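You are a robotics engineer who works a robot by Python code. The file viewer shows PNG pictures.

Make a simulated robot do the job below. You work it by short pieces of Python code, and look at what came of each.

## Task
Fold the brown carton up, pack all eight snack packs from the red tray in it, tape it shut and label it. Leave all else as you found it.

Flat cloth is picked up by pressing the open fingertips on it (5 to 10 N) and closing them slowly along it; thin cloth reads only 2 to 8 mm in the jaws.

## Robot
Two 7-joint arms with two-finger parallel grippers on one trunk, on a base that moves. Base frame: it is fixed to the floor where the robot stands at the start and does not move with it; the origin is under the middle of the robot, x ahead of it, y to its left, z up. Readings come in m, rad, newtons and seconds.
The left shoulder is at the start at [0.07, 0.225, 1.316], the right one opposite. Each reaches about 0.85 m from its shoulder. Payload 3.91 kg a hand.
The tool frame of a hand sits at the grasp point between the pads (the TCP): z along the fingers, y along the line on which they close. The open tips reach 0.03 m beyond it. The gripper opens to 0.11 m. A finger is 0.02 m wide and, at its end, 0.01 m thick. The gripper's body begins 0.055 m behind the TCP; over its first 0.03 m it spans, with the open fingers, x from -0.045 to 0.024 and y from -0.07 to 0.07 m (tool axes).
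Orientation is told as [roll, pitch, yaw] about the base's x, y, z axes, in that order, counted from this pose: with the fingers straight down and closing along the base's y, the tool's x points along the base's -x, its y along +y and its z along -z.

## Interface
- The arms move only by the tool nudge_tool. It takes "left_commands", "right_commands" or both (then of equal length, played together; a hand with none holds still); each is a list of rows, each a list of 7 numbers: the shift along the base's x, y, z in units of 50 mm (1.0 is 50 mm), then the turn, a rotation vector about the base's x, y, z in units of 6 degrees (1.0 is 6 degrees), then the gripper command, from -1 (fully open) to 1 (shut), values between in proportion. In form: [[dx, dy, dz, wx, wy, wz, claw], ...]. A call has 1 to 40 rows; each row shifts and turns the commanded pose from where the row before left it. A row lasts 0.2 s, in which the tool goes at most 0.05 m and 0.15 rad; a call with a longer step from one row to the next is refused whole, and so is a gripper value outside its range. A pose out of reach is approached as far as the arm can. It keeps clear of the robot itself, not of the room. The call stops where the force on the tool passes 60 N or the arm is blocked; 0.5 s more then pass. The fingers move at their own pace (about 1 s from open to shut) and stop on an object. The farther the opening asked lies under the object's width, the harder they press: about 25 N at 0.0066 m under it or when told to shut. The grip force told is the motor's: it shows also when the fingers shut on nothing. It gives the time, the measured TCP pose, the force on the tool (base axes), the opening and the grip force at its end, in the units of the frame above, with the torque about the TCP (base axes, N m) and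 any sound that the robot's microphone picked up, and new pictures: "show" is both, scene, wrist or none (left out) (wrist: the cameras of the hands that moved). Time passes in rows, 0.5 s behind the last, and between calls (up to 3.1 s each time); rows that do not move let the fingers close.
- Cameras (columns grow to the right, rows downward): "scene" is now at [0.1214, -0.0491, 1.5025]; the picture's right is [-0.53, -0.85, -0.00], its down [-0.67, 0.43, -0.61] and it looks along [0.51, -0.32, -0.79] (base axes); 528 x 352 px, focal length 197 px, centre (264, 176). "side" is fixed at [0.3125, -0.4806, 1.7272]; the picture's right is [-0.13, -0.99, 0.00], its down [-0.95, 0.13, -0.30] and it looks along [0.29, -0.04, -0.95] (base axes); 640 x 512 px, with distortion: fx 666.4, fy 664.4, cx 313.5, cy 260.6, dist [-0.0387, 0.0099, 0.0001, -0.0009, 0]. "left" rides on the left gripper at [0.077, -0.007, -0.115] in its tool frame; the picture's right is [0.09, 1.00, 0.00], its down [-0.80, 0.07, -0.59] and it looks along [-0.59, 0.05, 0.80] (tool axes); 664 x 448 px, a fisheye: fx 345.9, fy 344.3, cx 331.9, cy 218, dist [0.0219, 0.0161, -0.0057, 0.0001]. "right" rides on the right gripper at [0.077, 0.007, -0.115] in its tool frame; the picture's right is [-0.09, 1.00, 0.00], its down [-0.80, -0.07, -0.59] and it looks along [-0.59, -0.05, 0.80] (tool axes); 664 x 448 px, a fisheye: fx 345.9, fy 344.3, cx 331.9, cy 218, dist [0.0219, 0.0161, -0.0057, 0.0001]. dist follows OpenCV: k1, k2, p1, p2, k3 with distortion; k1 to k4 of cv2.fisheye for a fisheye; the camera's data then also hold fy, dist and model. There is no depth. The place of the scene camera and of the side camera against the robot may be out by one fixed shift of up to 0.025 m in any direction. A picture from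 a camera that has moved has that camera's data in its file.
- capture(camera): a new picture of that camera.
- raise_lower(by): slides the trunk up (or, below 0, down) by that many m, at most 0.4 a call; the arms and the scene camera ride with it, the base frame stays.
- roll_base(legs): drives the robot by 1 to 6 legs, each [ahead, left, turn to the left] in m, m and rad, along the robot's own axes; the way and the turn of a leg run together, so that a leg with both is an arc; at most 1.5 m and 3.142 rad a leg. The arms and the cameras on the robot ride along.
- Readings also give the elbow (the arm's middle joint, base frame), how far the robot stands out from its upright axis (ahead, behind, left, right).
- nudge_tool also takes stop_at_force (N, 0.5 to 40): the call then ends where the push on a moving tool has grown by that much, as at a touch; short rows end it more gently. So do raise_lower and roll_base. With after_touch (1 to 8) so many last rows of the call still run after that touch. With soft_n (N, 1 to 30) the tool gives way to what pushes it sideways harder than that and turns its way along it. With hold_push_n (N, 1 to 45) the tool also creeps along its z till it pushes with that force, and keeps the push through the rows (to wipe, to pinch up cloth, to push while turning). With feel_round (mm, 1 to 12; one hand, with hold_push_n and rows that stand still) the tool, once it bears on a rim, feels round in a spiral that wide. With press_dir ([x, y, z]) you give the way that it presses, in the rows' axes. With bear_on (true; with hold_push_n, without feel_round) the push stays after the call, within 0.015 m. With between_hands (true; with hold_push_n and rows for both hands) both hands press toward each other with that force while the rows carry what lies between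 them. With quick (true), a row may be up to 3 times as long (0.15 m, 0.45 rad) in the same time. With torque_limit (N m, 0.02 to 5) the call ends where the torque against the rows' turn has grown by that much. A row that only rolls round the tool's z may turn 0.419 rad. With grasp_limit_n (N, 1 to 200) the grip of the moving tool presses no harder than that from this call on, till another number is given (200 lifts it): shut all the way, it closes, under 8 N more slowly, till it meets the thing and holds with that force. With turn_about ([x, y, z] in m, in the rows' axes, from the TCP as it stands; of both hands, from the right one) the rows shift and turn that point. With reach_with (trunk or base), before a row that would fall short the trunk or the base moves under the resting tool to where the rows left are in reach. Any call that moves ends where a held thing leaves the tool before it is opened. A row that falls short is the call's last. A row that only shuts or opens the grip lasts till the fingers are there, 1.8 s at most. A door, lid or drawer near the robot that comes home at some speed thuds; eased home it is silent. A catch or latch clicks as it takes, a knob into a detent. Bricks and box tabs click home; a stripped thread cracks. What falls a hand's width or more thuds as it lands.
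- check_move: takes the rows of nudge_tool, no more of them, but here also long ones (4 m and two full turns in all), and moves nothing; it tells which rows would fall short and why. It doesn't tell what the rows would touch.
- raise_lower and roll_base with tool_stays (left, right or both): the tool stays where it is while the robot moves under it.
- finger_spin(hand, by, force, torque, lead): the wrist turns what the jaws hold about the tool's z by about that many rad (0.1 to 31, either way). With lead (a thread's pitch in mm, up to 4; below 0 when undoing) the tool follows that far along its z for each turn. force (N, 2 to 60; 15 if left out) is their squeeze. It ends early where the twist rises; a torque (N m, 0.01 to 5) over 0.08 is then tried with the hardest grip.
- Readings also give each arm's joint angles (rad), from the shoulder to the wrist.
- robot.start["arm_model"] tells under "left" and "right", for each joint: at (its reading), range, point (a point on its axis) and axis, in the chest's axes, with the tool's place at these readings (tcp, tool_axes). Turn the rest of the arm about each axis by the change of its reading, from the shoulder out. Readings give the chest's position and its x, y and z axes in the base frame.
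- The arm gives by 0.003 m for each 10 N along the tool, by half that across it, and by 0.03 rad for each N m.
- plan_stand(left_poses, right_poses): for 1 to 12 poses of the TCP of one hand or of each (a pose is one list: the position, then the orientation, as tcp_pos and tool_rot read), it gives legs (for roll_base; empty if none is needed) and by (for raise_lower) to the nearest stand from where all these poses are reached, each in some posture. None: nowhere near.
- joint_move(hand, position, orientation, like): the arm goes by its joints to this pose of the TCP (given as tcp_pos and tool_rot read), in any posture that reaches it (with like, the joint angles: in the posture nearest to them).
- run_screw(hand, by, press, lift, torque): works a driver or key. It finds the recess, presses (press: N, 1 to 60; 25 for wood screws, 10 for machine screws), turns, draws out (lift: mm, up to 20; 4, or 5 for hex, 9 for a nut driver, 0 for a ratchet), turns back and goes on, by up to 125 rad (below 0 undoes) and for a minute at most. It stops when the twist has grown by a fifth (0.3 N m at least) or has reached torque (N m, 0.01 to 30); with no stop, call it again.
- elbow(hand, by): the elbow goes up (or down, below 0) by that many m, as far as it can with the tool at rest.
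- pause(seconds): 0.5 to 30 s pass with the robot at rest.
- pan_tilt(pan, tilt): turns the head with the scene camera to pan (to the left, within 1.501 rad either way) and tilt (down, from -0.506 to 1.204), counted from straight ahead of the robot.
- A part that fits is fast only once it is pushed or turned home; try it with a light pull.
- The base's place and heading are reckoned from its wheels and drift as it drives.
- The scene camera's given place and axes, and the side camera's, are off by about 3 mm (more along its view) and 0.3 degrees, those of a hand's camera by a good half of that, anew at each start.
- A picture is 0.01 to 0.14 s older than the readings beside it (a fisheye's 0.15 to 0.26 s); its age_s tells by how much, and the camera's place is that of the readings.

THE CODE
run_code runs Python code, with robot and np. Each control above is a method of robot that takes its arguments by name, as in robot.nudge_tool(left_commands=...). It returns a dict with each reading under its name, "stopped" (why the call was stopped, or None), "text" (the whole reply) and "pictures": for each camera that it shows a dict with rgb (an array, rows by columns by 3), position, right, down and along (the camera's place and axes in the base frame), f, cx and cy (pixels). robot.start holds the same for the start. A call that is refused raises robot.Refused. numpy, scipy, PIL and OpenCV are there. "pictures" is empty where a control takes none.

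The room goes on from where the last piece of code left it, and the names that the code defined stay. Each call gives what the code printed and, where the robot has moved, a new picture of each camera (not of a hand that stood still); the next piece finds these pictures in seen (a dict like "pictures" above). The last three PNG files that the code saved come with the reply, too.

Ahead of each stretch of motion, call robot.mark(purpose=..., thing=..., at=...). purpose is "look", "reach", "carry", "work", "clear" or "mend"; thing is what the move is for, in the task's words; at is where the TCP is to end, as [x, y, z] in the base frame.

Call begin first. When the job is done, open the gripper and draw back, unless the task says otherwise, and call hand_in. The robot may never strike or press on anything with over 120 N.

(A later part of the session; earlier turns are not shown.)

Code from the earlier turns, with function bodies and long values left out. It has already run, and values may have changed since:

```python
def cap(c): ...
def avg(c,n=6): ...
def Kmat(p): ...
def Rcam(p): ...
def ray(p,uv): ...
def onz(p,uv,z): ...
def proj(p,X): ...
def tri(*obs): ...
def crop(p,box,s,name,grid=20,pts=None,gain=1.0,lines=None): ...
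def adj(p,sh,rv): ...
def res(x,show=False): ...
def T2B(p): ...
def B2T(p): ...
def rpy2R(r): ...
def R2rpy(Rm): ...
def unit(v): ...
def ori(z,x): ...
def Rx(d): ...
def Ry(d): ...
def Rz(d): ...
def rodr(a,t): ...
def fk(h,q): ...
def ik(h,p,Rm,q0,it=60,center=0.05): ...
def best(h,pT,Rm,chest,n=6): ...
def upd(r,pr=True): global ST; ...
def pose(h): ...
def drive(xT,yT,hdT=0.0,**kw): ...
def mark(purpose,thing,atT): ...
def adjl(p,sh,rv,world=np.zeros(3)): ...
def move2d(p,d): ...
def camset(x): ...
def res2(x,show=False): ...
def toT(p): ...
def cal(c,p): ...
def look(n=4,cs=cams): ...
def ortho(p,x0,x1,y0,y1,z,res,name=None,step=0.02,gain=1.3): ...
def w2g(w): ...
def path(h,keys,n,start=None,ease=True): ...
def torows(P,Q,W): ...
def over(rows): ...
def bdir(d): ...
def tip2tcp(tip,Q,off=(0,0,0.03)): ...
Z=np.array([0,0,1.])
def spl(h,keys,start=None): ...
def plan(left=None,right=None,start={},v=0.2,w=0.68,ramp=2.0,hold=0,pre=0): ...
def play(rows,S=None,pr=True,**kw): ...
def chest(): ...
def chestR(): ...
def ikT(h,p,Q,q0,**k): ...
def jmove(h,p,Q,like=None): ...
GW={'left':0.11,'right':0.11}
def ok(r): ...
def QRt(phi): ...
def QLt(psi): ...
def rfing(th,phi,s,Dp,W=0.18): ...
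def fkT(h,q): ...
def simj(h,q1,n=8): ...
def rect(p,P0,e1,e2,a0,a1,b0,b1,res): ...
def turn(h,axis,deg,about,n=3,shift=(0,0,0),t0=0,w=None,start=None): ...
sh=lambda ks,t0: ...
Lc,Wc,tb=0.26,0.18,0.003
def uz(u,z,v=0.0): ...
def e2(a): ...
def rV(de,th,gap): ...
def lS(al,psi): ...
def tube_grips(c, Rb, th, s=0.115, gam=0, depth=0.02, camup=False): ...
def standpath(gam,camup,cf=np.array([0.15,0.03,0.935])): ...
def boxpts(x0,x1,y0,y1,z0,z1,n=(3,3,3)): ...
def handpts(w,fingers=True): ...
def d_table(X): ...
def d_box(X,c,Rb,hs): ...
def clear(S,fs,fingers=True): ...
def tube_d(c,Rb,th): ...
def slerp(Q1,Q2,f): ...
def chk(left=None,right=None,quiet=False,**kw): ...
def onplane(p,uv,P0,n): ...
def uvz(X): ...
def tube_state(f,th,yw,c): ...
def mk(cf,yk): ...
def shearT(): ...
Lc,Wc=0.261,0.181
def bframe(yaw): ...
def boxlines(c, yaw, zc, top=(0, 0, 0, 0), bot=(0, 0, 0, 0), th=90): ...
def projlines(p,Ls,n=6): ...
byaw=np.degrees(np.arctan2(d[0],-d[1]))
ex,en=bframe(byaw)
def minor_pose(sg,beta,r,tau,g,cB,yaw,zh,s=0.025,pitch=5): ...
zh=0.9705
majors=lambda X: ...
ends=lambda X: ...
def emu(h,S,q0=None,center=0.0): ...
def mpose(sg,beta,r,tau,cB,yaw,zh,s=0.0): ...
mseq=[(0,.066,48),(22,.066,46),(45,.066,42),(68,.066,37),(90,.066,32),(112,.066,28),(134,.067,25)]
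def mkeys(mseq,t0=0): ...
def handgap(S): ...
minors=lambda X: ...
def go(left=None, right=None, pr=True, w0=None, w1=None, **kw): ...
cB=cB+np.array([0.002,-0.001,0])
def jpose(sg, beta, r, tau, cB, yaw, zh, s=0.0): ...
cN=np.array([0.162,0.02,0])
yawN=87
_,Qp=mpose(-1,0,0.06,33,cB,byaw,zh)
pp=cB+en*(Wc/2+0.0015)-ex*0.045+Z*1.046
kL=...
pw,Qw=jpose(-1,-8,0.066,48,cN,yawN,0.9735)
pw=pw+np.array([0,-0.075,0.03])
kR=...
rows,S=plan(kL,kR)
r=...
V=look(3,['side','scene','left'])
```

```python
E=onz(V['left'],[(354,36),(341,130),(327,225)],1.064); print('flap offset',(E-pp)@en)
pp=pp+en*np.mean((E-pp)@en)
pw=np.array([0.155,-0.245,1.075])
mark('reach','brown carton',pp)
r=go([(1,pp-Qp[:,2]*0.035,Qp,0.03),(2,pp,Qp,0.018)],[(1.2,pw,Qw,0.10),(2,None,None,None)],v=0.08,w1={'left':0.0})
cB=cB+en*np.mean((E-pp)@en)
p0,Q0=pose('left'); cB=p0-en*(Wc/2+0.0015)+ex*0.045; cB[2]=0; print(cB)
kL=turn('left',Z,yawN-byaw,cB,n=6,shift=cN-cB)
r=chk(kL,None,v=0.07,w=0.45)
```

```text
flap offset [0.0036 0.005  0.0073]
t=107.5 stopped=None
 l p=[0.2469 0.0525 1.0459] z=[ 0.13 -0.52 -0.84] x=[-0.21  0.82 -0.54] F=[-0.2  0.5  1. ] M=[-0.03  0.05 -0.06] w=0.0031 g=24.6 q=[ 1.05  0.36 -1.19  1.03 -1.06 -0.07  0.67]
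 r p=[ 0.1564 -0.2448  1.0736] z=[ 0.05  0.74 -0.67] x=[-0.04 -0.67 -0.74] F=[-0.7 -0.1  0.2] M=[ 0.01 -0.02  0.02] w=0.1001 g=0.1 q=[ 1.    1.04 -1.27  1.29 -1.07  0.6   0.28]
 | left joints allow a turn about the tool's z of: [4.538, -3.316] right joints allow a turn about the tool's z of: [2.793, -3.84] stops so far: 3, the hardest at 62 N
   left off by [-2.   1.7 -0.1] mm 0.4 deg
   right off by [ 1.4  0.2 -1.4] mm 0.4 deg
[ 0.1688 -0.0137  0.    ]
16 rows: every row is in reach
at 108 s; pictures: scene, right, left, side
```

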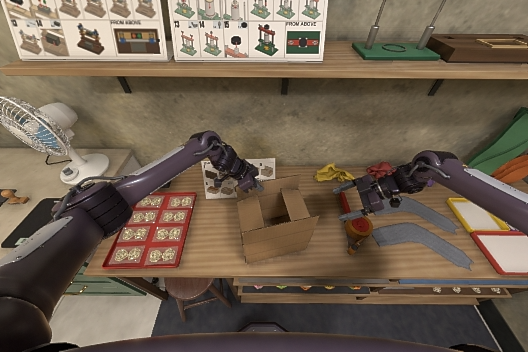

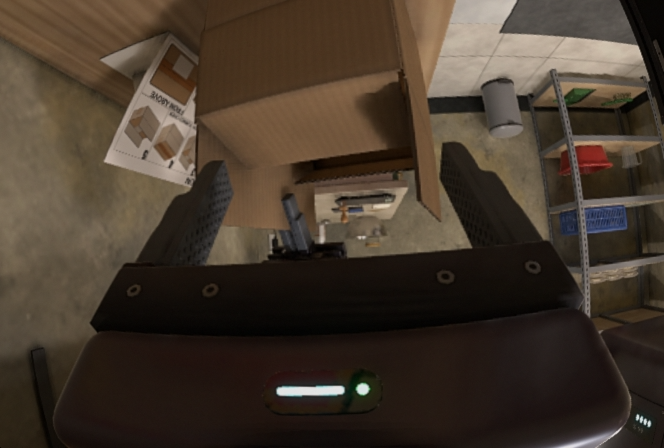

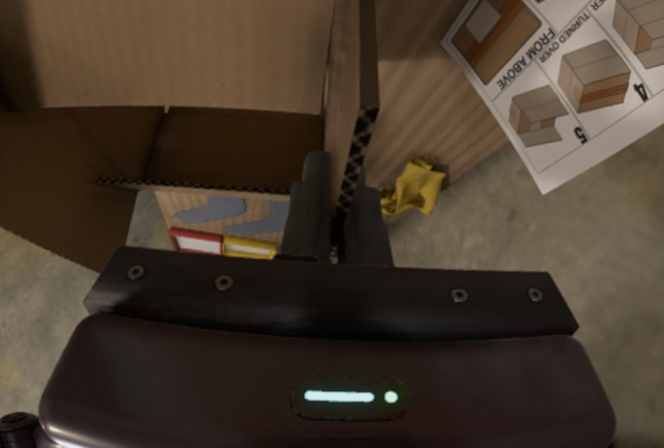

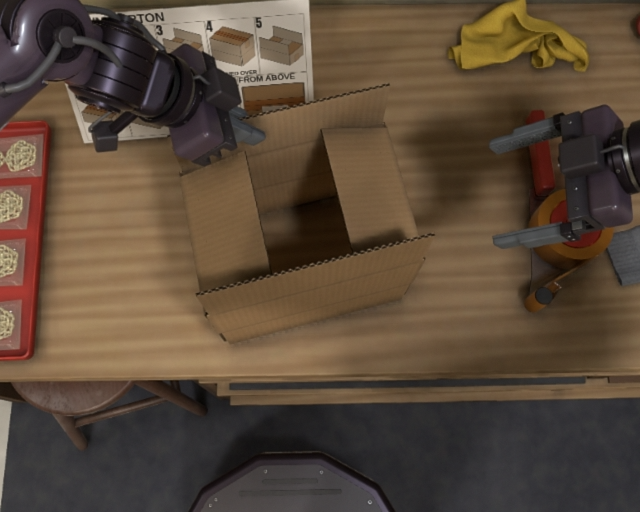

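```python
GUN0=np.array([0.0985,-0.3435,0.810])   # roller centre at mid tape width, as it lies
def grip_in_gun(kap,hg,ag=0.002):
    k=np.radians(kap); z=np.array([np.sin(k),0,-np.cos(k)]); x=np.array([-np.cos(k),0,-np.sin(k)])
    return np.array([hg,-0.028,ag]),ori(z,x)
def gunR(yaw,lam):
    ex,en=bframe(yaw); a=-en; l_=np.radians(lam); h=Z*np.cos(l_)-ex*np.sin(l_); return np.c_[h,np.cross(a,h),a]
def gun2hand(pr,Rg,grip): return pr+Rg@grip[0],Rg@grip[1]
def stroke(c,yaw,ztop):
    ex,en=bframe(yaw); c=np.array([c[0],c[1],ztop])
    return [(c+ex*0.147-Z*0.04,0),(c+ex*0.14+Z*0.012,0),(c+Z*0.012,15),(c-ex*0.13+Z*0.012,50),(c-ex*0.146-Z*0.04,60),(c-ex*0.155-Z*0.04,20)]
for kap,hg in ((30,0.2),(0,0.18),(-20,0.185)):
    g=grip_in_gun(kap,hg)
    for cz in (1.44,1.32,1.22):
        ch=np.array([-0.353,0.022,cz]); s=''
        q,e,mg,el=best('right',*gun2hand(GUN0,np.eye(3),g),ch,3); s+='pick %.3f/%.2f |'%(e,mg)
        for ztop in (0.977,0.889):
            P_=[gun2hand(p,gunR(87,l_),g) for p,l_ in stroke(cN,87,ztop)]
            q,e,mg,el=best('right',*P_[0],ch,3)
            for p,Q in P_:
                q,e,mg,pts=ik('right',p-ch,Q,q); s+=' %.2f'%(mg if e<0.003 else -e)
            s+=' |'
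        print(kap,cz,s)
```

```text
30 1.44 pick 0.034/0.22 | -0.09 -0.05 0.74 0.70 0.74 0.82 | -0.14 -0.10 -0.04 -0.14 -0.08 -0.11 |
30 1.32 pick 0.000/0.77 | -0.01 0.55 0.93 0.35 0.47 0.51 | -0.06 -0.03 0.83 0.61 0.74 0.79 |
30 1.22 pick 0.000/0.69 | 0.64 0.71 0.75 0.13 0.19 0.27 | 0.10 0.61 0.88 0.31 0.43 0.47 |
0 1.44 pick 0.087/0.42 | -0.03 0.32 0.88 0.40 0.60 0.57 | -0.08 -0.05 1.05 0.70 0.96 0.88 |
0 1.32 pick 0.002/0.09 | 0.57 0.74 0.71 0.08 0.20 0.25 | -0.02 0.19 -0.14 -0.29 -0.24 -0.25 |
0 1.22 pick 0.000/0.49 | 0.75 0.82 0.62 -0.17 -0.13 0.07 | 0.59 0.76 0.69 0.05 0.17 0.22 |
-20 1.44 pick 0.172/0.55 | 0.21 0.23 -0.15 -0.48 -0.32 -0.43 | -0.04 -0.01 -0.09 -0.22 -0.15 -0.19 |
-20 1.32 pick 0.082/0.32 | 0.64 0.70 0.60 -0.04 0.02 0.06 | 0.45 0.63 0.70 0.09 0.30 0.24 |
-20 1.22 pick 0.037/0.30 | 0.70 0.68 0.57 -0.11 -0.08 -0.01 | 0.66 0.69 0.59 -0.05 0.00 0.04 |
at 108 s; pictures: none, as the robot has not moved
```

```python
mark('carry','brown carton',kL[-1][1])
r=go(kL,None,v=0.07,w=0.45,hold=2)
V=look(3,['side','scene','left'])
crop(V['side'],(140,60,480,380),4,'a.png',grid=20,gain=1.2,lines=projlines(V['side'],boxlines(cN,yawN,0.922,top=(70,70,0,0),bot=None)))
```

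```text
t=111.2 stopped=None
 l p=[0.1213 0.114  1.0461] z=[ 0.54 -0.03 -0.84] x=[-0.84  0.05 -0.54] F=[-0.5 -0.4  1. ] M=[-0.02  0.12  0.  ] w=0.0031 g=24.9 q=[ 0.54  0.62 -0.97  1.91 -0.94 -1.17  1.93]
 r p=[ 0.1564 -0.2447  1.0736] z=[ 0.05  0.74 -0.67] x=[-0.04 -0.67 -0.74] F=[-0.6  0.2  0.3] M=[-0.02  0.01 -0.01] w=0.1001 g=0.0 q=[ 1.    1.04 -1.27  1.29 -1.08  0.6   0.28]
 | left joints allow a turn about the tool's z of: [6.109, -3.665] stops so far: 3, the hardest at 62 N
   left off by [-0.6 -0.2  0.2] mm 0.3 deg
at 111 s; pictures: scene, left, side, a.png
```

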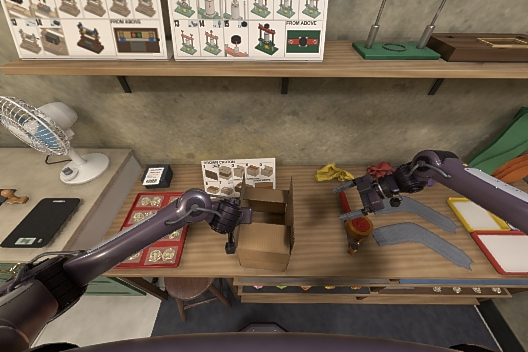

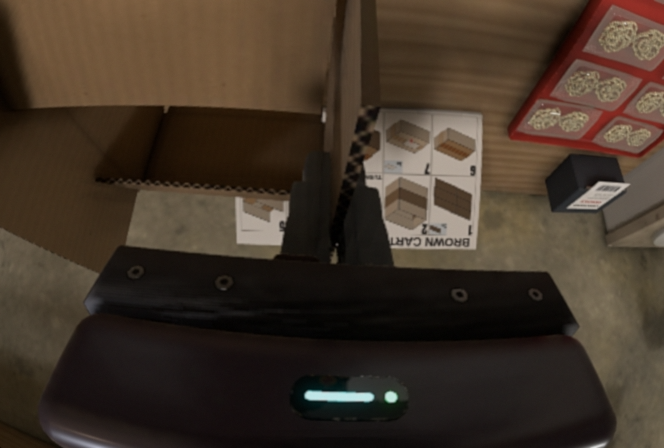

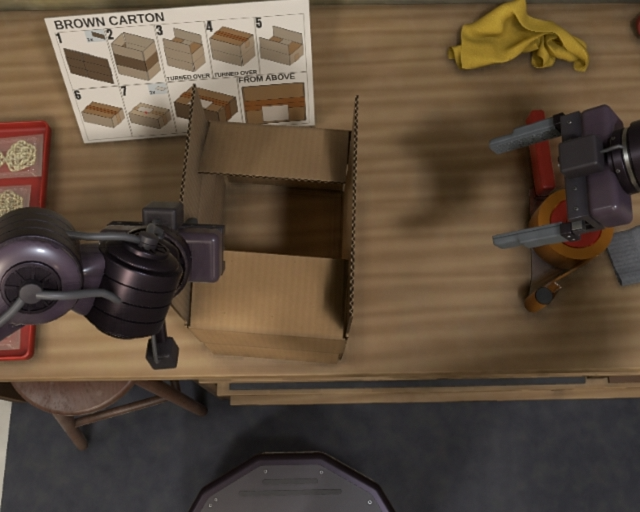

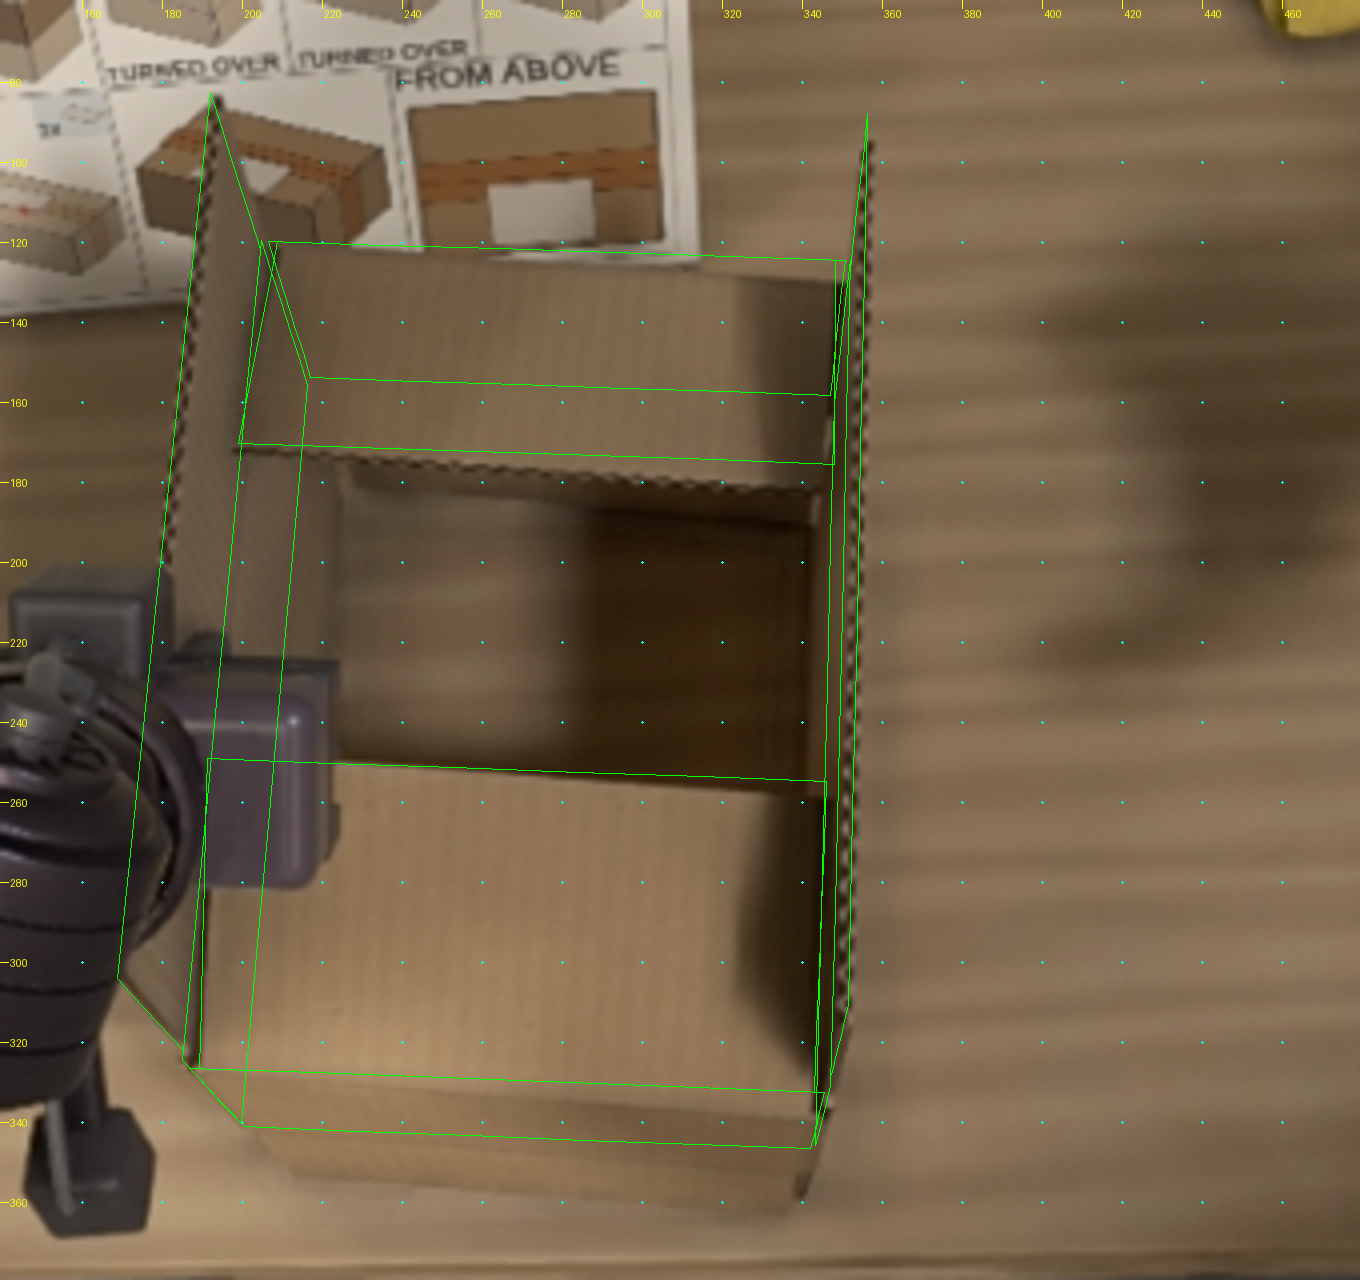

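```python
cB=np.array([0.158,0.0205,0]); byaw=87; ex,en=bframe(byaw); zH=0.9735
jseq=[(0,.066,48),(22,.066,48),(45,.065,47),(68,.063,45),(88,.062,42)]
def jkeys(seq,t0=0,zH_=None): return [[(t0+i+1,*jpose(sg,b,r_,t,cB,byaw,zH if zH_ is None else zH_),None) for i,(b,r_,t) in enumerate(seq)] for sg in (1,-1)]
p0,Q0=pose('left'); pe,Qe=jpose(1,-10,.064,48,cB,byaw,zH); per,Qer=jpose(-1,-10,.064,48,cB,byaw,zH)
kLa=[(0.6,p0-Q0[:,2]*0.055+Z*0.016,Q0,0.026),(1.5,p0+np.array([-0.01,0.07,0.07]),Rz(-25)@Ry(-10)@Q0,0.06),(2.3,pe+en*0.035+Z*0.025,Rz(22)@Qe,0.09),(3,pe,Qe,0.10)]
kRa=[(1.0,None,None,None),(3,per,Qer,0.10)]
kL,kR=jkeys(jseq,3)
r=chk(kLa+kL,kRa+kR)
majors=lambda X:np.min([d_box(X,cB+Z*0.922+s*en*Wc/2,np.c_[ex,en,Z],[Lc/2,0.002,0.142]) for s in(-1,1)],0)
GW['left']=0.026
rows,S=plan(kLa,kRa); print([np.round([majors(p+handpts(w)@q.T).min() for p,q,w in zip(*S[h])],3) for h in S])
o=emu('left',S['left']); print(o[-1][0].round(2))
rows,S=plan(kLa+kL,kRa+kR); print(handgap(S)); GW['left']=0
```

```text
18 rows: every row is in reach
[array([0.01 , 0.01 , 0.011, 0.018, 0.022, 0.031, 0.035, 0.034, 0.033, 0.033, 0.03 , 0.03 , 0.031, 0.029, 0.021, 0.013]), array([0.143, 0.143, 0.143, 0.143, 0.142, 0.139, 0.132, 0.125, 0.118, 0.11 , 0.101, 0.091, 0.075, 0.055, 0.029, 0.013])]
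[ 0.77  0.66 -0.81  1.24 -1.33  0.18  0.21]
0.04903324760208805
at 111 s; pictures: scene, side
```

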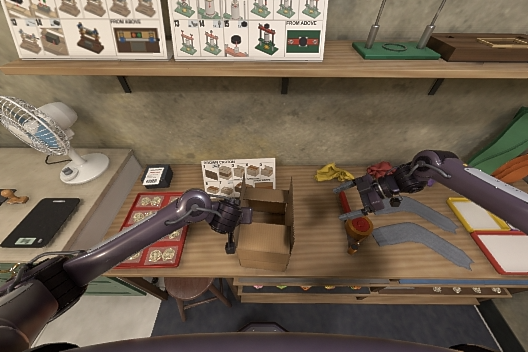

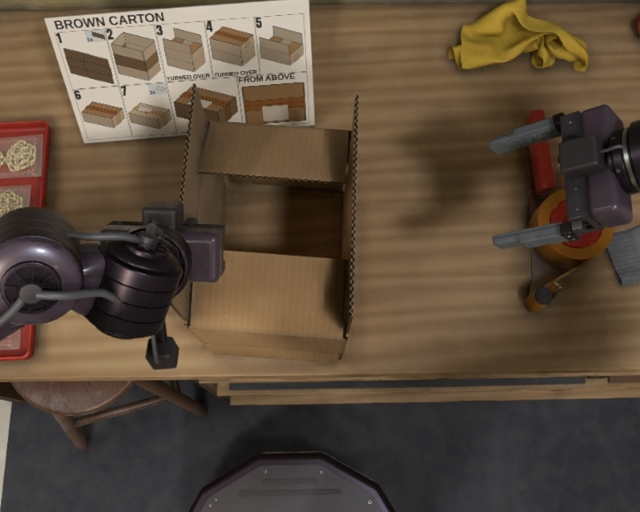

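```python
mark('reach','brown carton',pe)
r=go(kLa,kRa,w0={'left':0.026})
kL,kR=jkeys(jseq)
mark('work','brown carton',kL[-1][1])
if not r['stopped']: r=go(kL[:2],kR[:2],v=0.025,ramp=1,hold=2,stop_at_force=8)
```

```text
t=116.1 stopped=None
 l p=[0.1675 0.1557 1.0598] z=[-0.04 -0.74 -0.67] x=[ 0.03  0.67 -0.74] F=[ 0.7 -0.  -0.5] M=[ 0.01  0.02 -0.01] w=0.1026 g=1.0 q=[ 0.83  0.68 -0.94  1.22 -1.26  0.26  0.24]
 r p=[ 0.1499 -0.1146  1.0605] z=[ 0.04  0.74 -0.67] x=[-0.04 -0.67 -0.74] F=[ 0.7  0.1 -0.3] M=[-0.    0.03  0.  ] w=0.1001 g=0.0 q=[ 0.89  0.9  -1.21  1.48 -0.93  0.36  0.52]
 | left joints allow a turn about the tool's z of: [4.189, -2.793] right joints allow a turn about the tool's z of: [2.618, -4.014] stops so far: 3, the hardest at 62 N
   left off by [2.5 0.8 0.6] mm 0.4 deg
   right off by [-1.1 -0.7  1.3] mm 0.4 deg
t=118.0 stopped=stopped in row 7 (left hand): the force on the tool changed by as much as was asked; the commanded pose now lies on the row's line, as far along as the tool got
 l p=[0.1601 0.136  1.0629] z=[-0.04 -0.74 -0.67] x=[ 0.04  0.67 -0.74] F=[-0.1  1.9  1.7] M=[ 0.    0.06 -0.1 ] w=0.1004 g=0.1 q=[ 0.81  0.66 -0.93  1.28 -1.24  0.22  0.29]
 r p=[ 0.1536 -0.095   1.0625] z=[ 0.04  0.74 -0.67] x=[-0.04 -0.67 -0.74] F=[ 1.4 -2.5 -1.4] M=[-0.03  0.03 -0.01] w=0.1000 g=0.1 q=[ 0.9   0.86 -1.2   1.48 -0.93  0.32  0.55]
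 | left joints allow a turn about the tool's z of: [4.189, -2.793] right joints allow a turn about the tool's z of: [2.618, -4.189] stops so far: 3, the hardest at 62 N stopped in row 7 (left hand): the force on the tool changed by as much as was asked; the commanded pose now lies on the row's line, as far along as the tool got
at 118 s; pictures: scene, right, left, side
```

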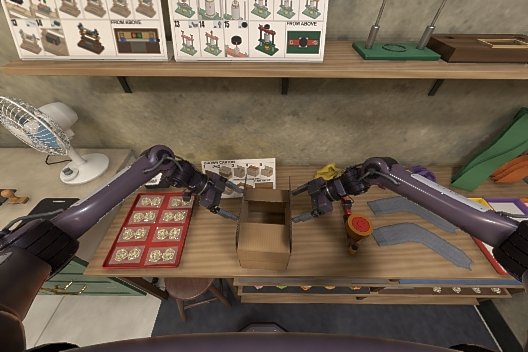

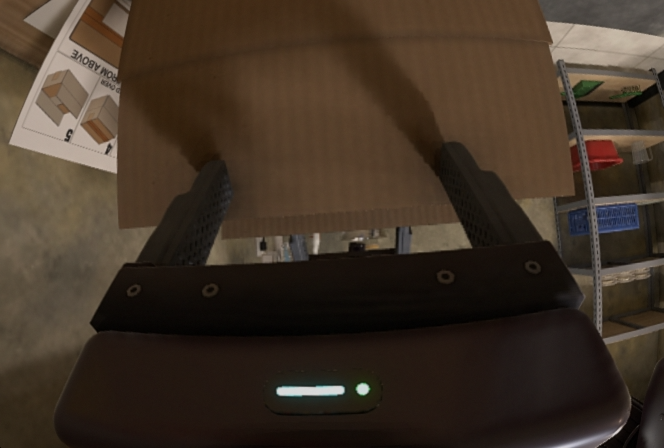

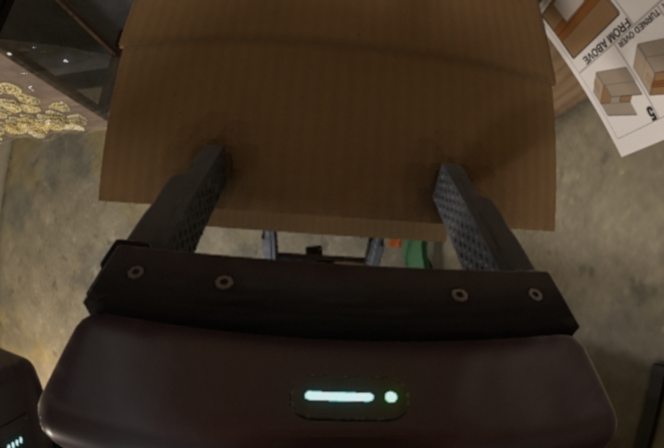

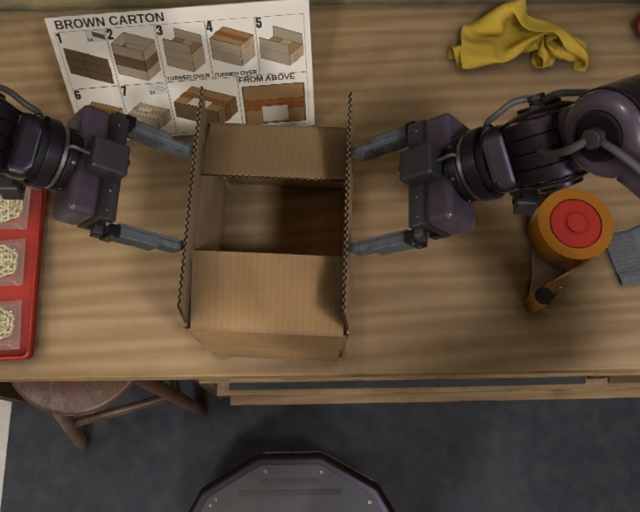

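```python
V=look(3,['side','scene'])
crop(V['side'],(140,60,480,380),4,'a.png',grid=20,gain=1.2,lines=projlines(V['side'],boxlines(cB,byaw,0.922,top=(70,70,4,4),bot=None)))
def pinch_major(beta,cB,yaw,zH,r=0.074,depth=0.02,sg=1):
    ex,en=bframe(yaw); out=sg*en; b=np.radians(beta); f=Z*np.cos(b)-out*np.sin(b); nrm=out*np.cos(b)+Z*np.sin(b)
    return np.array([cB[0],cB[1],zH])+out*Wc/2+f*r+nrm*0.0015-ex*(0.1275-depth),ori(ex,-f)
def press_minors(z,cB,yaw,y=-0.03,tau=5):
    ex,en=bframe(yaw); t=np.radians(tau); Q=ori(-Z*np.cos(t)+en*np.sin(t),-en*np.cos(t)-Z*np.sin(t))
    return tip2tcp(np.array([cB[0],cB[1],z])+en*y,Q),Q
pL,QL_=pose('left'); pR,QR_=pose('right'); pg,Qg=pinch_major(0,cB,byaw,zH); pre=pg-ex*0.068
kL=[(0.5,pL+en*0.035-ex*0.01,slerp(QL_,Qg,0.12),0.08),(1.5,cB+Z*1.07+en*0.165-ex*0.12,slerp(QL_,Qg,0.6),0.05),(2.2,pre+en*0.03-ex*0.012,slerp(QL_,Qg,0.92),0.04),(2.8,pre,Qg,0.036)]
pm,Qm=press_minors(1.085,cB,byaw)
kR=[(0.5,pR-en*0.015+Z*0.025,slerp(QR_,Qm,0.15),0.105),(1.5,pm-en*0.045+Z*0.005,slerp(QR_,Qm,0.7),0.11),(2.1,pm-Z*0.005,Qm,0.11),(2.8,press_minors(1.02,cB,byaw)[0],Qm,0.11)]
kL2=[(3.5,pg,Qg,0.02)]+[(4+i,*pinch_major(b,cB,byaw,zH),0.0) for i,b in enumerate((0,22,44,66))]
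kR2=[(3.5,press_minors(0.965,cB,byaw)[0],None,None),(7,None,None,None)]
r=chk(kL+kL2,kR+kR2)
rows,S=plan(kL,kR); print([np.round([majors(p+handpts(w)@q.T).min() for p,q,w in zip(*S[h])],3) for h in S])
rows,S=plan(kL+kL2,kR+kR2); print(handgap(S)); print(emu('left',S['left'])[-1][0].round(2),emu('right',S['right'])[-1][0].round(2))
```

```text
26 rows: every row is in reach
[array([0.002, 0.007, 0.019, 0.021, 0.022, 0.022, 0.023, 0.024, 0.025, 0.025, 0.021, 0.02 , 0.026, 0.029, 0.023, 0.021]), array([0.002, 0.004, 0.012, 0.016, 0.019, 0.019, 0.019, 0.022, 0.025, 0.028, 0.035, 0.043, 0.05 , 0.049, 0.047, 0.045])]
0.03461966367221951
[-0.28  0.14 -0.93  1.49  0.93  0.34 -0.96] [ 1.21  0.28 -1.62  1.21 -1.23 -0.22  0.94]
at 118 s; pictures: scene, side, a.png
```

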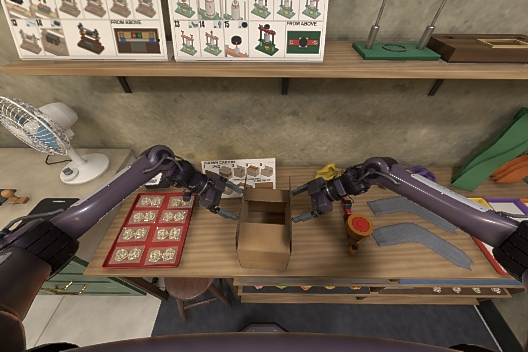

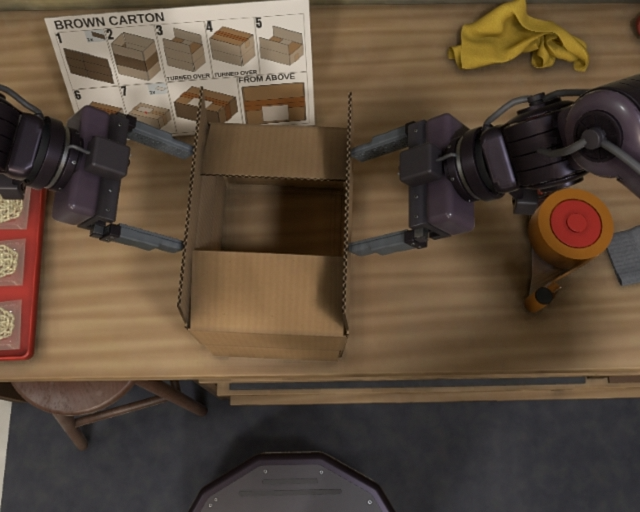

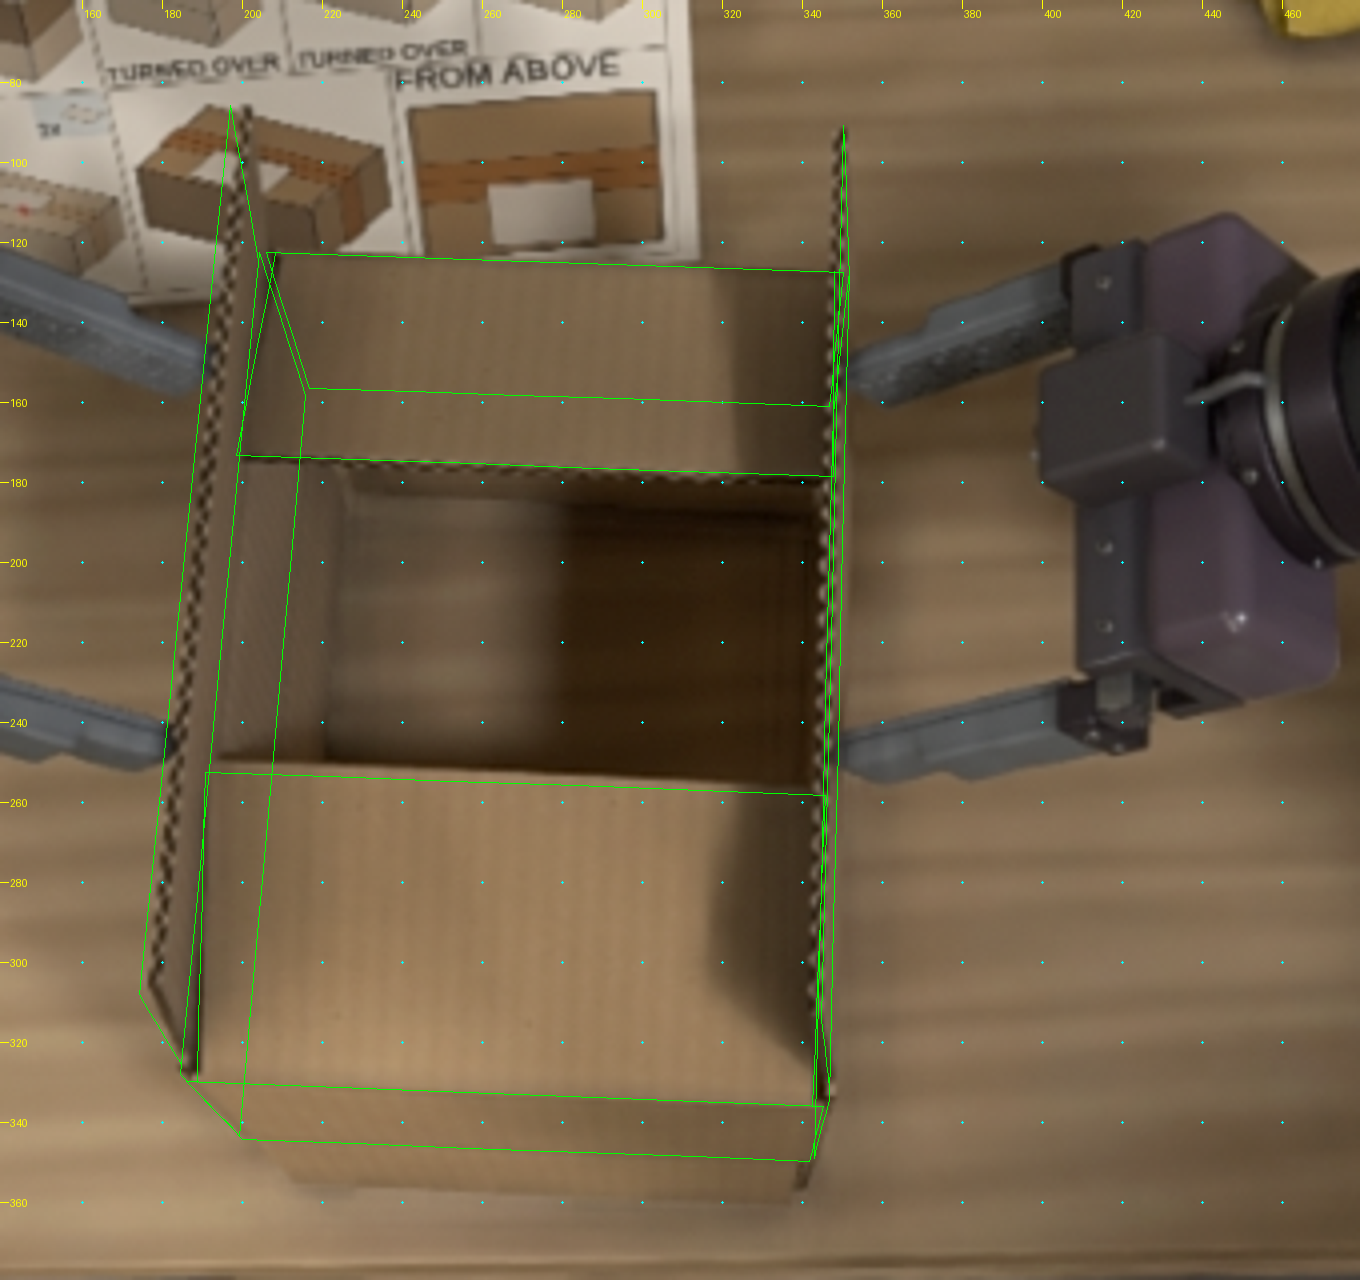

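```python
cB=np.array([0.159,0.020,0])
mark('reach','brown carton',pg)
r=go(kL,kR)
V=look(4,['side','left'])
crop(V['left'],(230,0,450,270),4,'a.png',grid=10,gain=1.6)
crop(V['side'],(140,60,480,380),4,'b.png',grid=20,gain=1.2,lines=projlines(V['side'],boxlines(cB,byaw,0.922,top=(70,70,2,2),bot=None)))
```

```text
t=121.5 stopped=None
 l p=[-0.0114  0.1203  1.0458] z=[ 1.   -0.05  0.  ] x=[ 0.   -0.01 -1.  ] F=[-0.3 -0.4  0. ] M=[ 0.01 -0.02  0.02] w=0.0361 g=0.0 q=[-0.65  0.28 -0.69  1.86  0.7   0.43  0.08]
 r p=[ 0.1524 -0.0118  1.0523] z=[ 0.    0.09 -1.  ] x=[-0.04 -0.99 -0.09] F=[ 0.2  0.8 -0.3] M=[ 0.   -0.02  0.01] w=0.1090 g=0.0 q=[ 1.43  0.3  -1.78  1.35 -1.21 -0.03  1.1 ]
 | left joints allow a turn about the tool's z of: [3.316, -3.142] right joints allow a turn about the tool's z of: [1.92, -4.538] stops so far: 3, the hardest at 62 N
   left off by [ 1.1 -1.3 -1.7] mm 0.4 deg
   right off by [-3.9  0.2  2.4] mm 0.6 deg
at 121 s; pictures: scene, right, left, side, a.png, b.png
```

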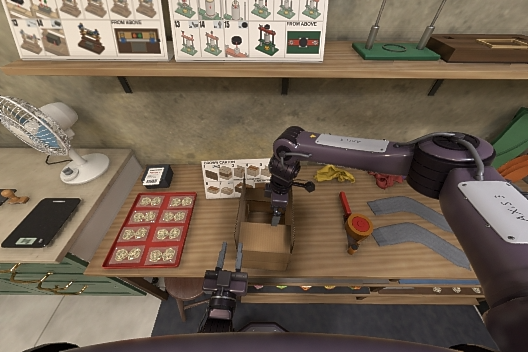

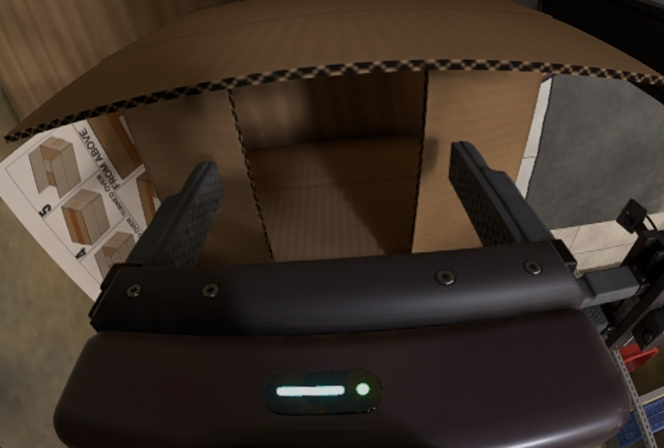

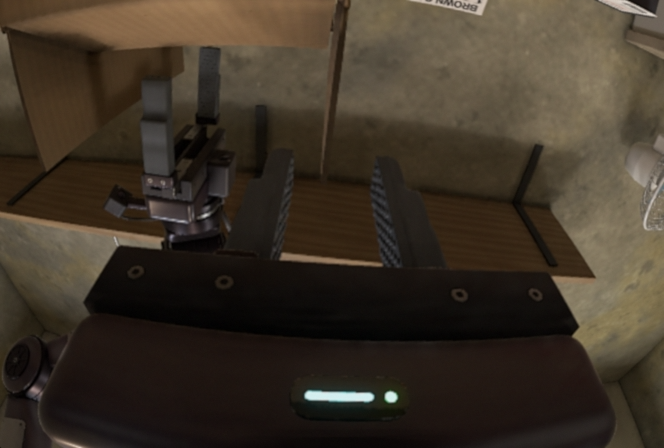

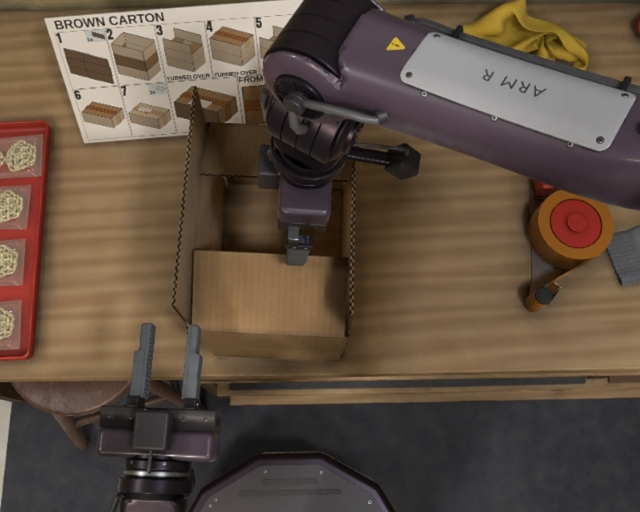

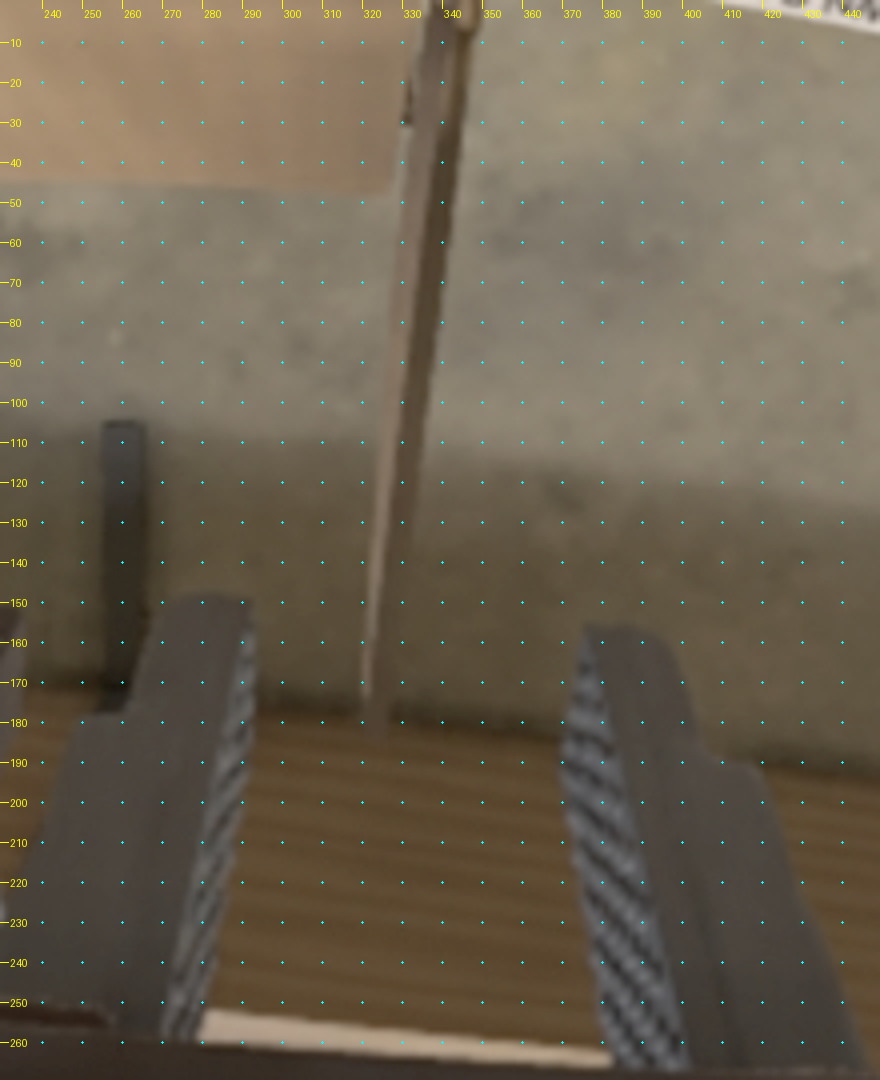

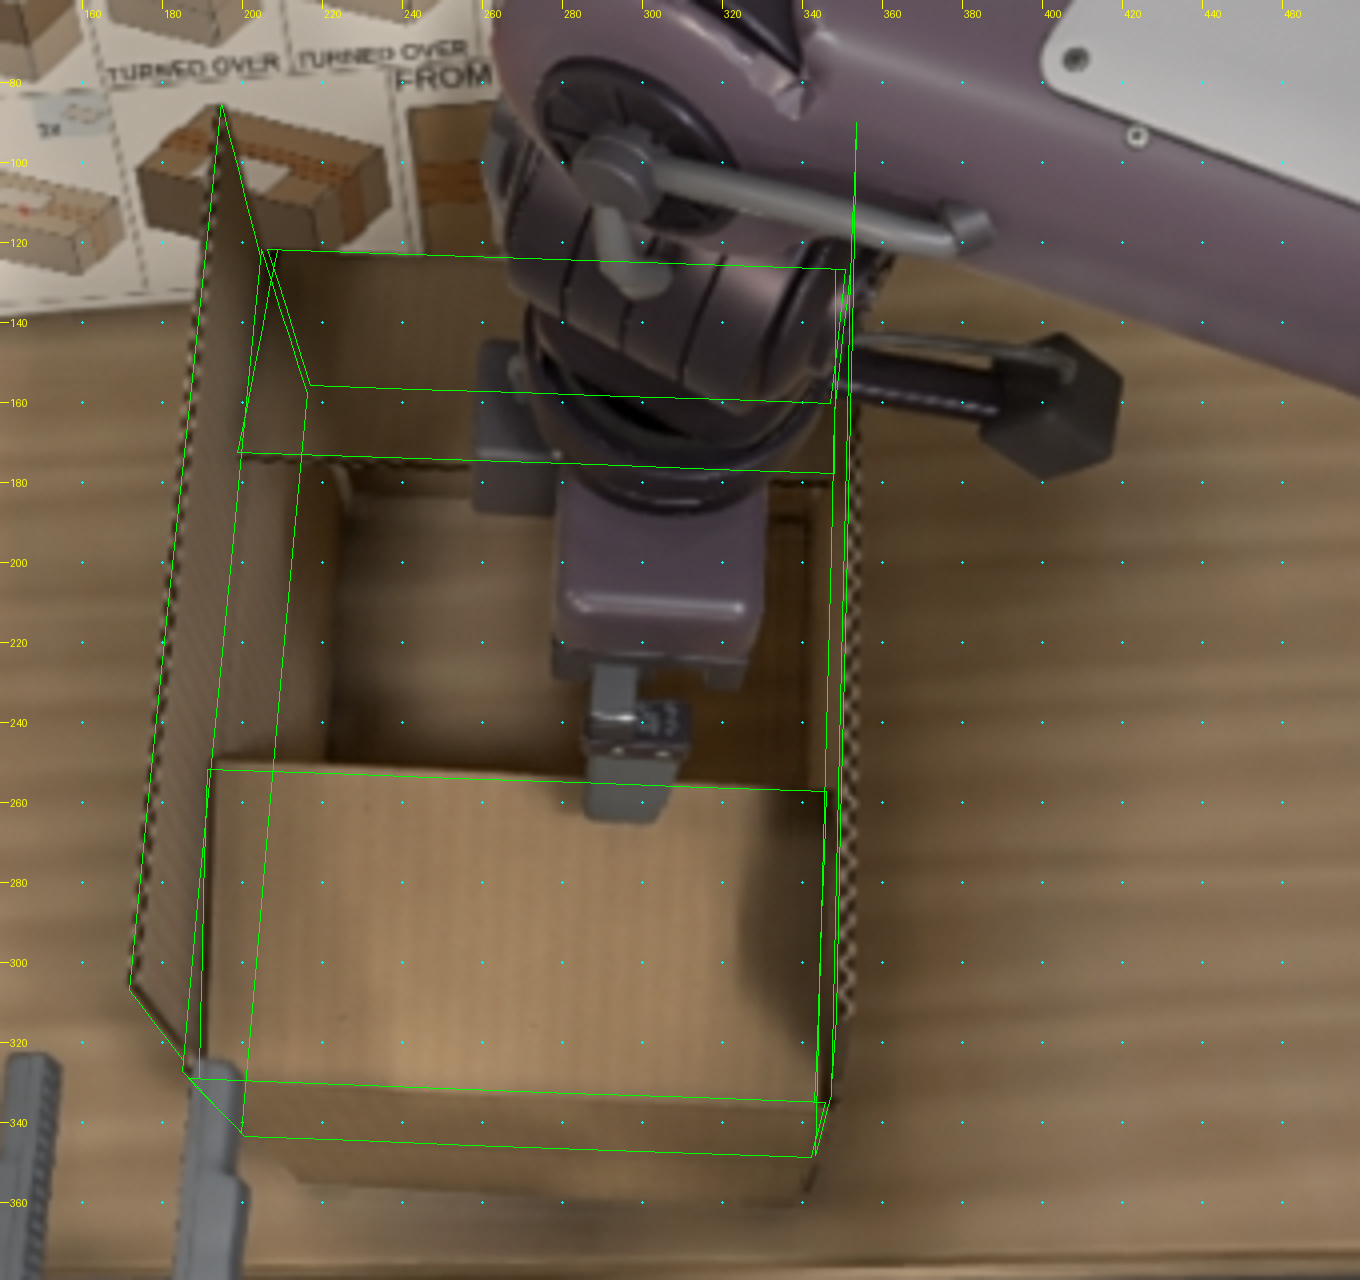

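```python
pg,Qg=pinch_major(2,cB,byaw,zH)
mark('work','brown carton',pg)
r=go([(1,pg-ex*0.04,Qg,0.03),(2,pg,Qg,0.018)],[(2,*press_minors(0.967,cB,byaw),0.11)],v=0.06,w1={'left':0.0})
if not r['stopped']:
    kL=[(i+1,*pinch_major(b,cB,byaw,zH),0.0) for i,b in enumerate((13,24,35))]
    r=go(kL,None,v=0.025,ramp=1,hold=2,stop_at_force=9)
```

```text
t=125.0 stopped=None
 l p=[0.0548 0.1154 1.0465] z=[ 1.   -0.04 -0.  ] x=[-0.    0.03 -1.  ] F=[ 0.8  0.6 -0.2] M=[-0.01  0.02  0.15] w=0.0030 g=25.4 q=[-0.48  0.21 -0.65  1.79  0.65  0.31  0.03]
 r p=[ 0.1596 -0.013   0.9953] z=[ 0.    0.08 -1.  ] x=[-0.06 -0.99 -0.08] F=[-1.5 -0.6  3.1] M=[-0.04  0.03 -0.02] w=0.1090 g=0.0 q=[ 1.33  0.24 -1.83  1.19 -1.12 -0.05  1.02]
 | left joints allow a turn about the tool's z of: [3.316, -2.269] right joints allow a turn about the tool's z of: [2.269, -4.538] stops so far: 3, the hardest at 62 N
   left off by [-1.6  0.5 -1. ] mm 0.5 deg
   right off by [ 2.3 -0.4 -1.6] mm 0.4 deg
t=127.3 stopped=None
 l p=[0.0562 0.0722 1.036 ] z=[ 1.   -0.05 -0.  ] x=[ 0.03  0.57 -0.82] F=[-0.3  1.4  0.5] M=[-0.34 -0.06  0.26] w=0.0031 g=25.5 q=[-0.38  0.18 -0.8   1.68  0.78  0.3  -0.52]
 r p=[ 0.16   -0.0125  0.9962] z=[ 0.    0.08 -1.  ] x=[-0.05 -1.   -0.08] F=[ 0.4 -0.5  2.6] M=[-0.02  0.01 -0.01] w=0.1090 g=0.1 q=[ 1.33  0.24 -1.83  1.19 -1.12 -0.05  1.02]
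 | left joints allow a turn about the tool's z of: [2.793, -2.269] stops so far: 3, the hardest at 62 N
   left off by [ 2.  -2.6  1. ] mm 0.4 deg
at 127 s; pictures: scene, right, left, side
```

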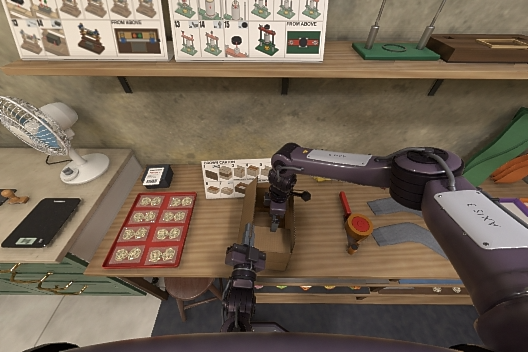

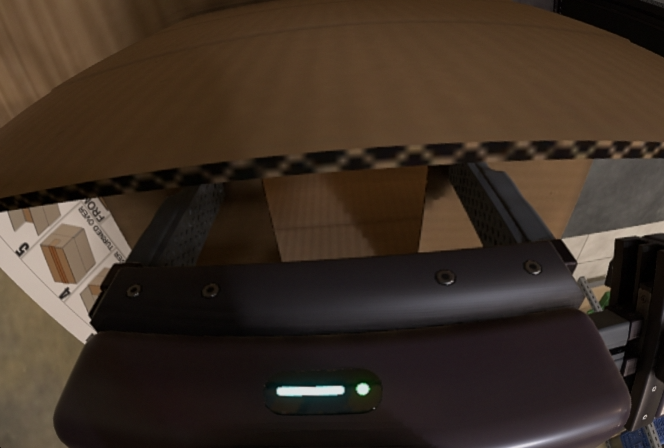

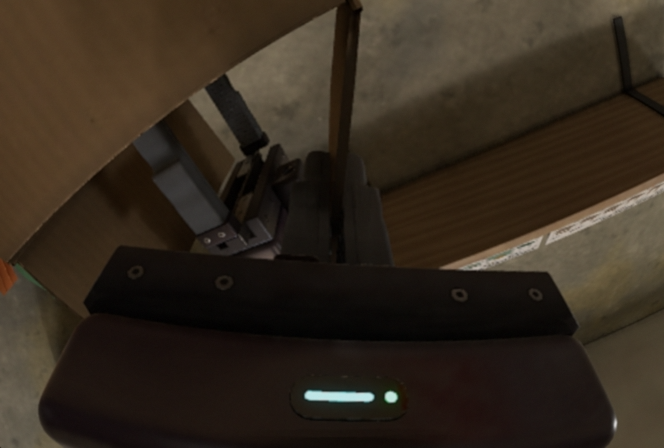

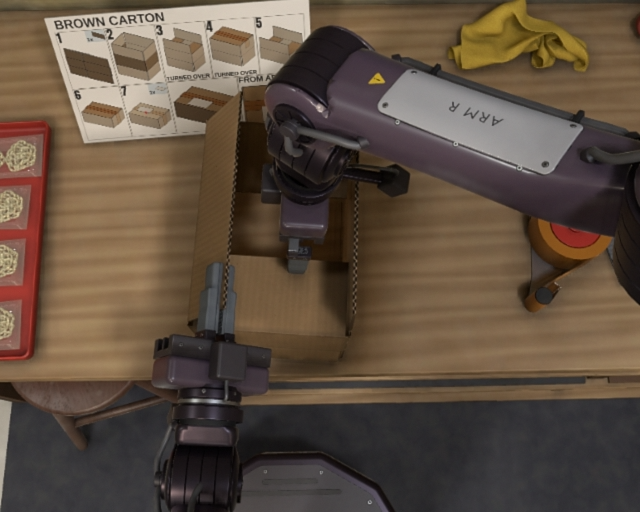

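```python
kL=[(i+1,*pinch_major(b,cB,byaw,zH),0.0) for i,b in enumerate((45,55,65))]
r=go(kL,None,v=0.04,hold=1)
pR,QR_=pose('right'); per,Qer=jpose(-1,-9,.066,45,cB,byaw,zH,s=0.012)
kR=[(1,pR+Z*0.075-en*0.003,QR_,0.11),(1.8,cB+Z*1.118-en*0.065+ex*0.006,slerp(QR_,Qer,0.35),0.11),(2.6,per-en*0.014+Z*0.03,slerp(QR_,Qer,0.85),0.11),(3.1,per,Qer,0.11)]
rmajor=lambda X:d_box(X,cB+Z*0.922-en*Wc/2,np.c_[ex,en,Z],[Lc/2,0.002,0.142])
rows,S=plan(None,kR); print(np.round([rmajor(p+handpts(w)@q.T).min() for p,q,w in zip(*S['right'])],3))
kR2=[(i+1,*jpose(-1,b,r_,t,cB,byaw,zH,s=0.012),None) for i,(b,r_,t) in enumerate([(0,.066,45),(22,.066,46),(45,.065,46),(68,.063,45),(88,.062,44)])]
r=chk(None,kR+sh(kR2,-3.1))
rows,S=plan([(1,None,None,None)],kR+sh(kR2,-3.1)); print(handgap(S))
```

```text
t=128.9 stopped=None
 l p=[0.0514 0.0491 1.0072] z=[ 1.   -0.06 -0.  ] x=[ 0.05  0.91 -0.42] F=[1.  0.1 0.8] M=[-0.31 -0.04  0.05] w=0.0031 g=24.6 q=[-0.29  0.13 -0.9   1.5   0.89  0.34 -0.96]
 r p=[ 0.1598 -0.0127  0.9962] z=[ 0.    0.08 -1.  ] x=[-0.06 -0.99 -0.08] F=[-1.5 -0.5  2.9] M=[-0.04  0.03 -0.04] w=0.1089 g=0.1 q=[ 1.33  0.24 -1.83  1.19 -1.12 -0.05  1.02]
 | left joints allow a turn about the tool's z of: [2.269, -2.269] stops so far: 3, the hardest at 62 N
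   left off by [-1.5 -0.5  1.1] mm 0.3 deg
[0.027 0.027 0.043 0.042 0.036 0.027 0.018 0.028 0.024 0.012]
12 rows: every row is in reach
0.034708154188541104
at 129 s; pictures: scene, left, side
```

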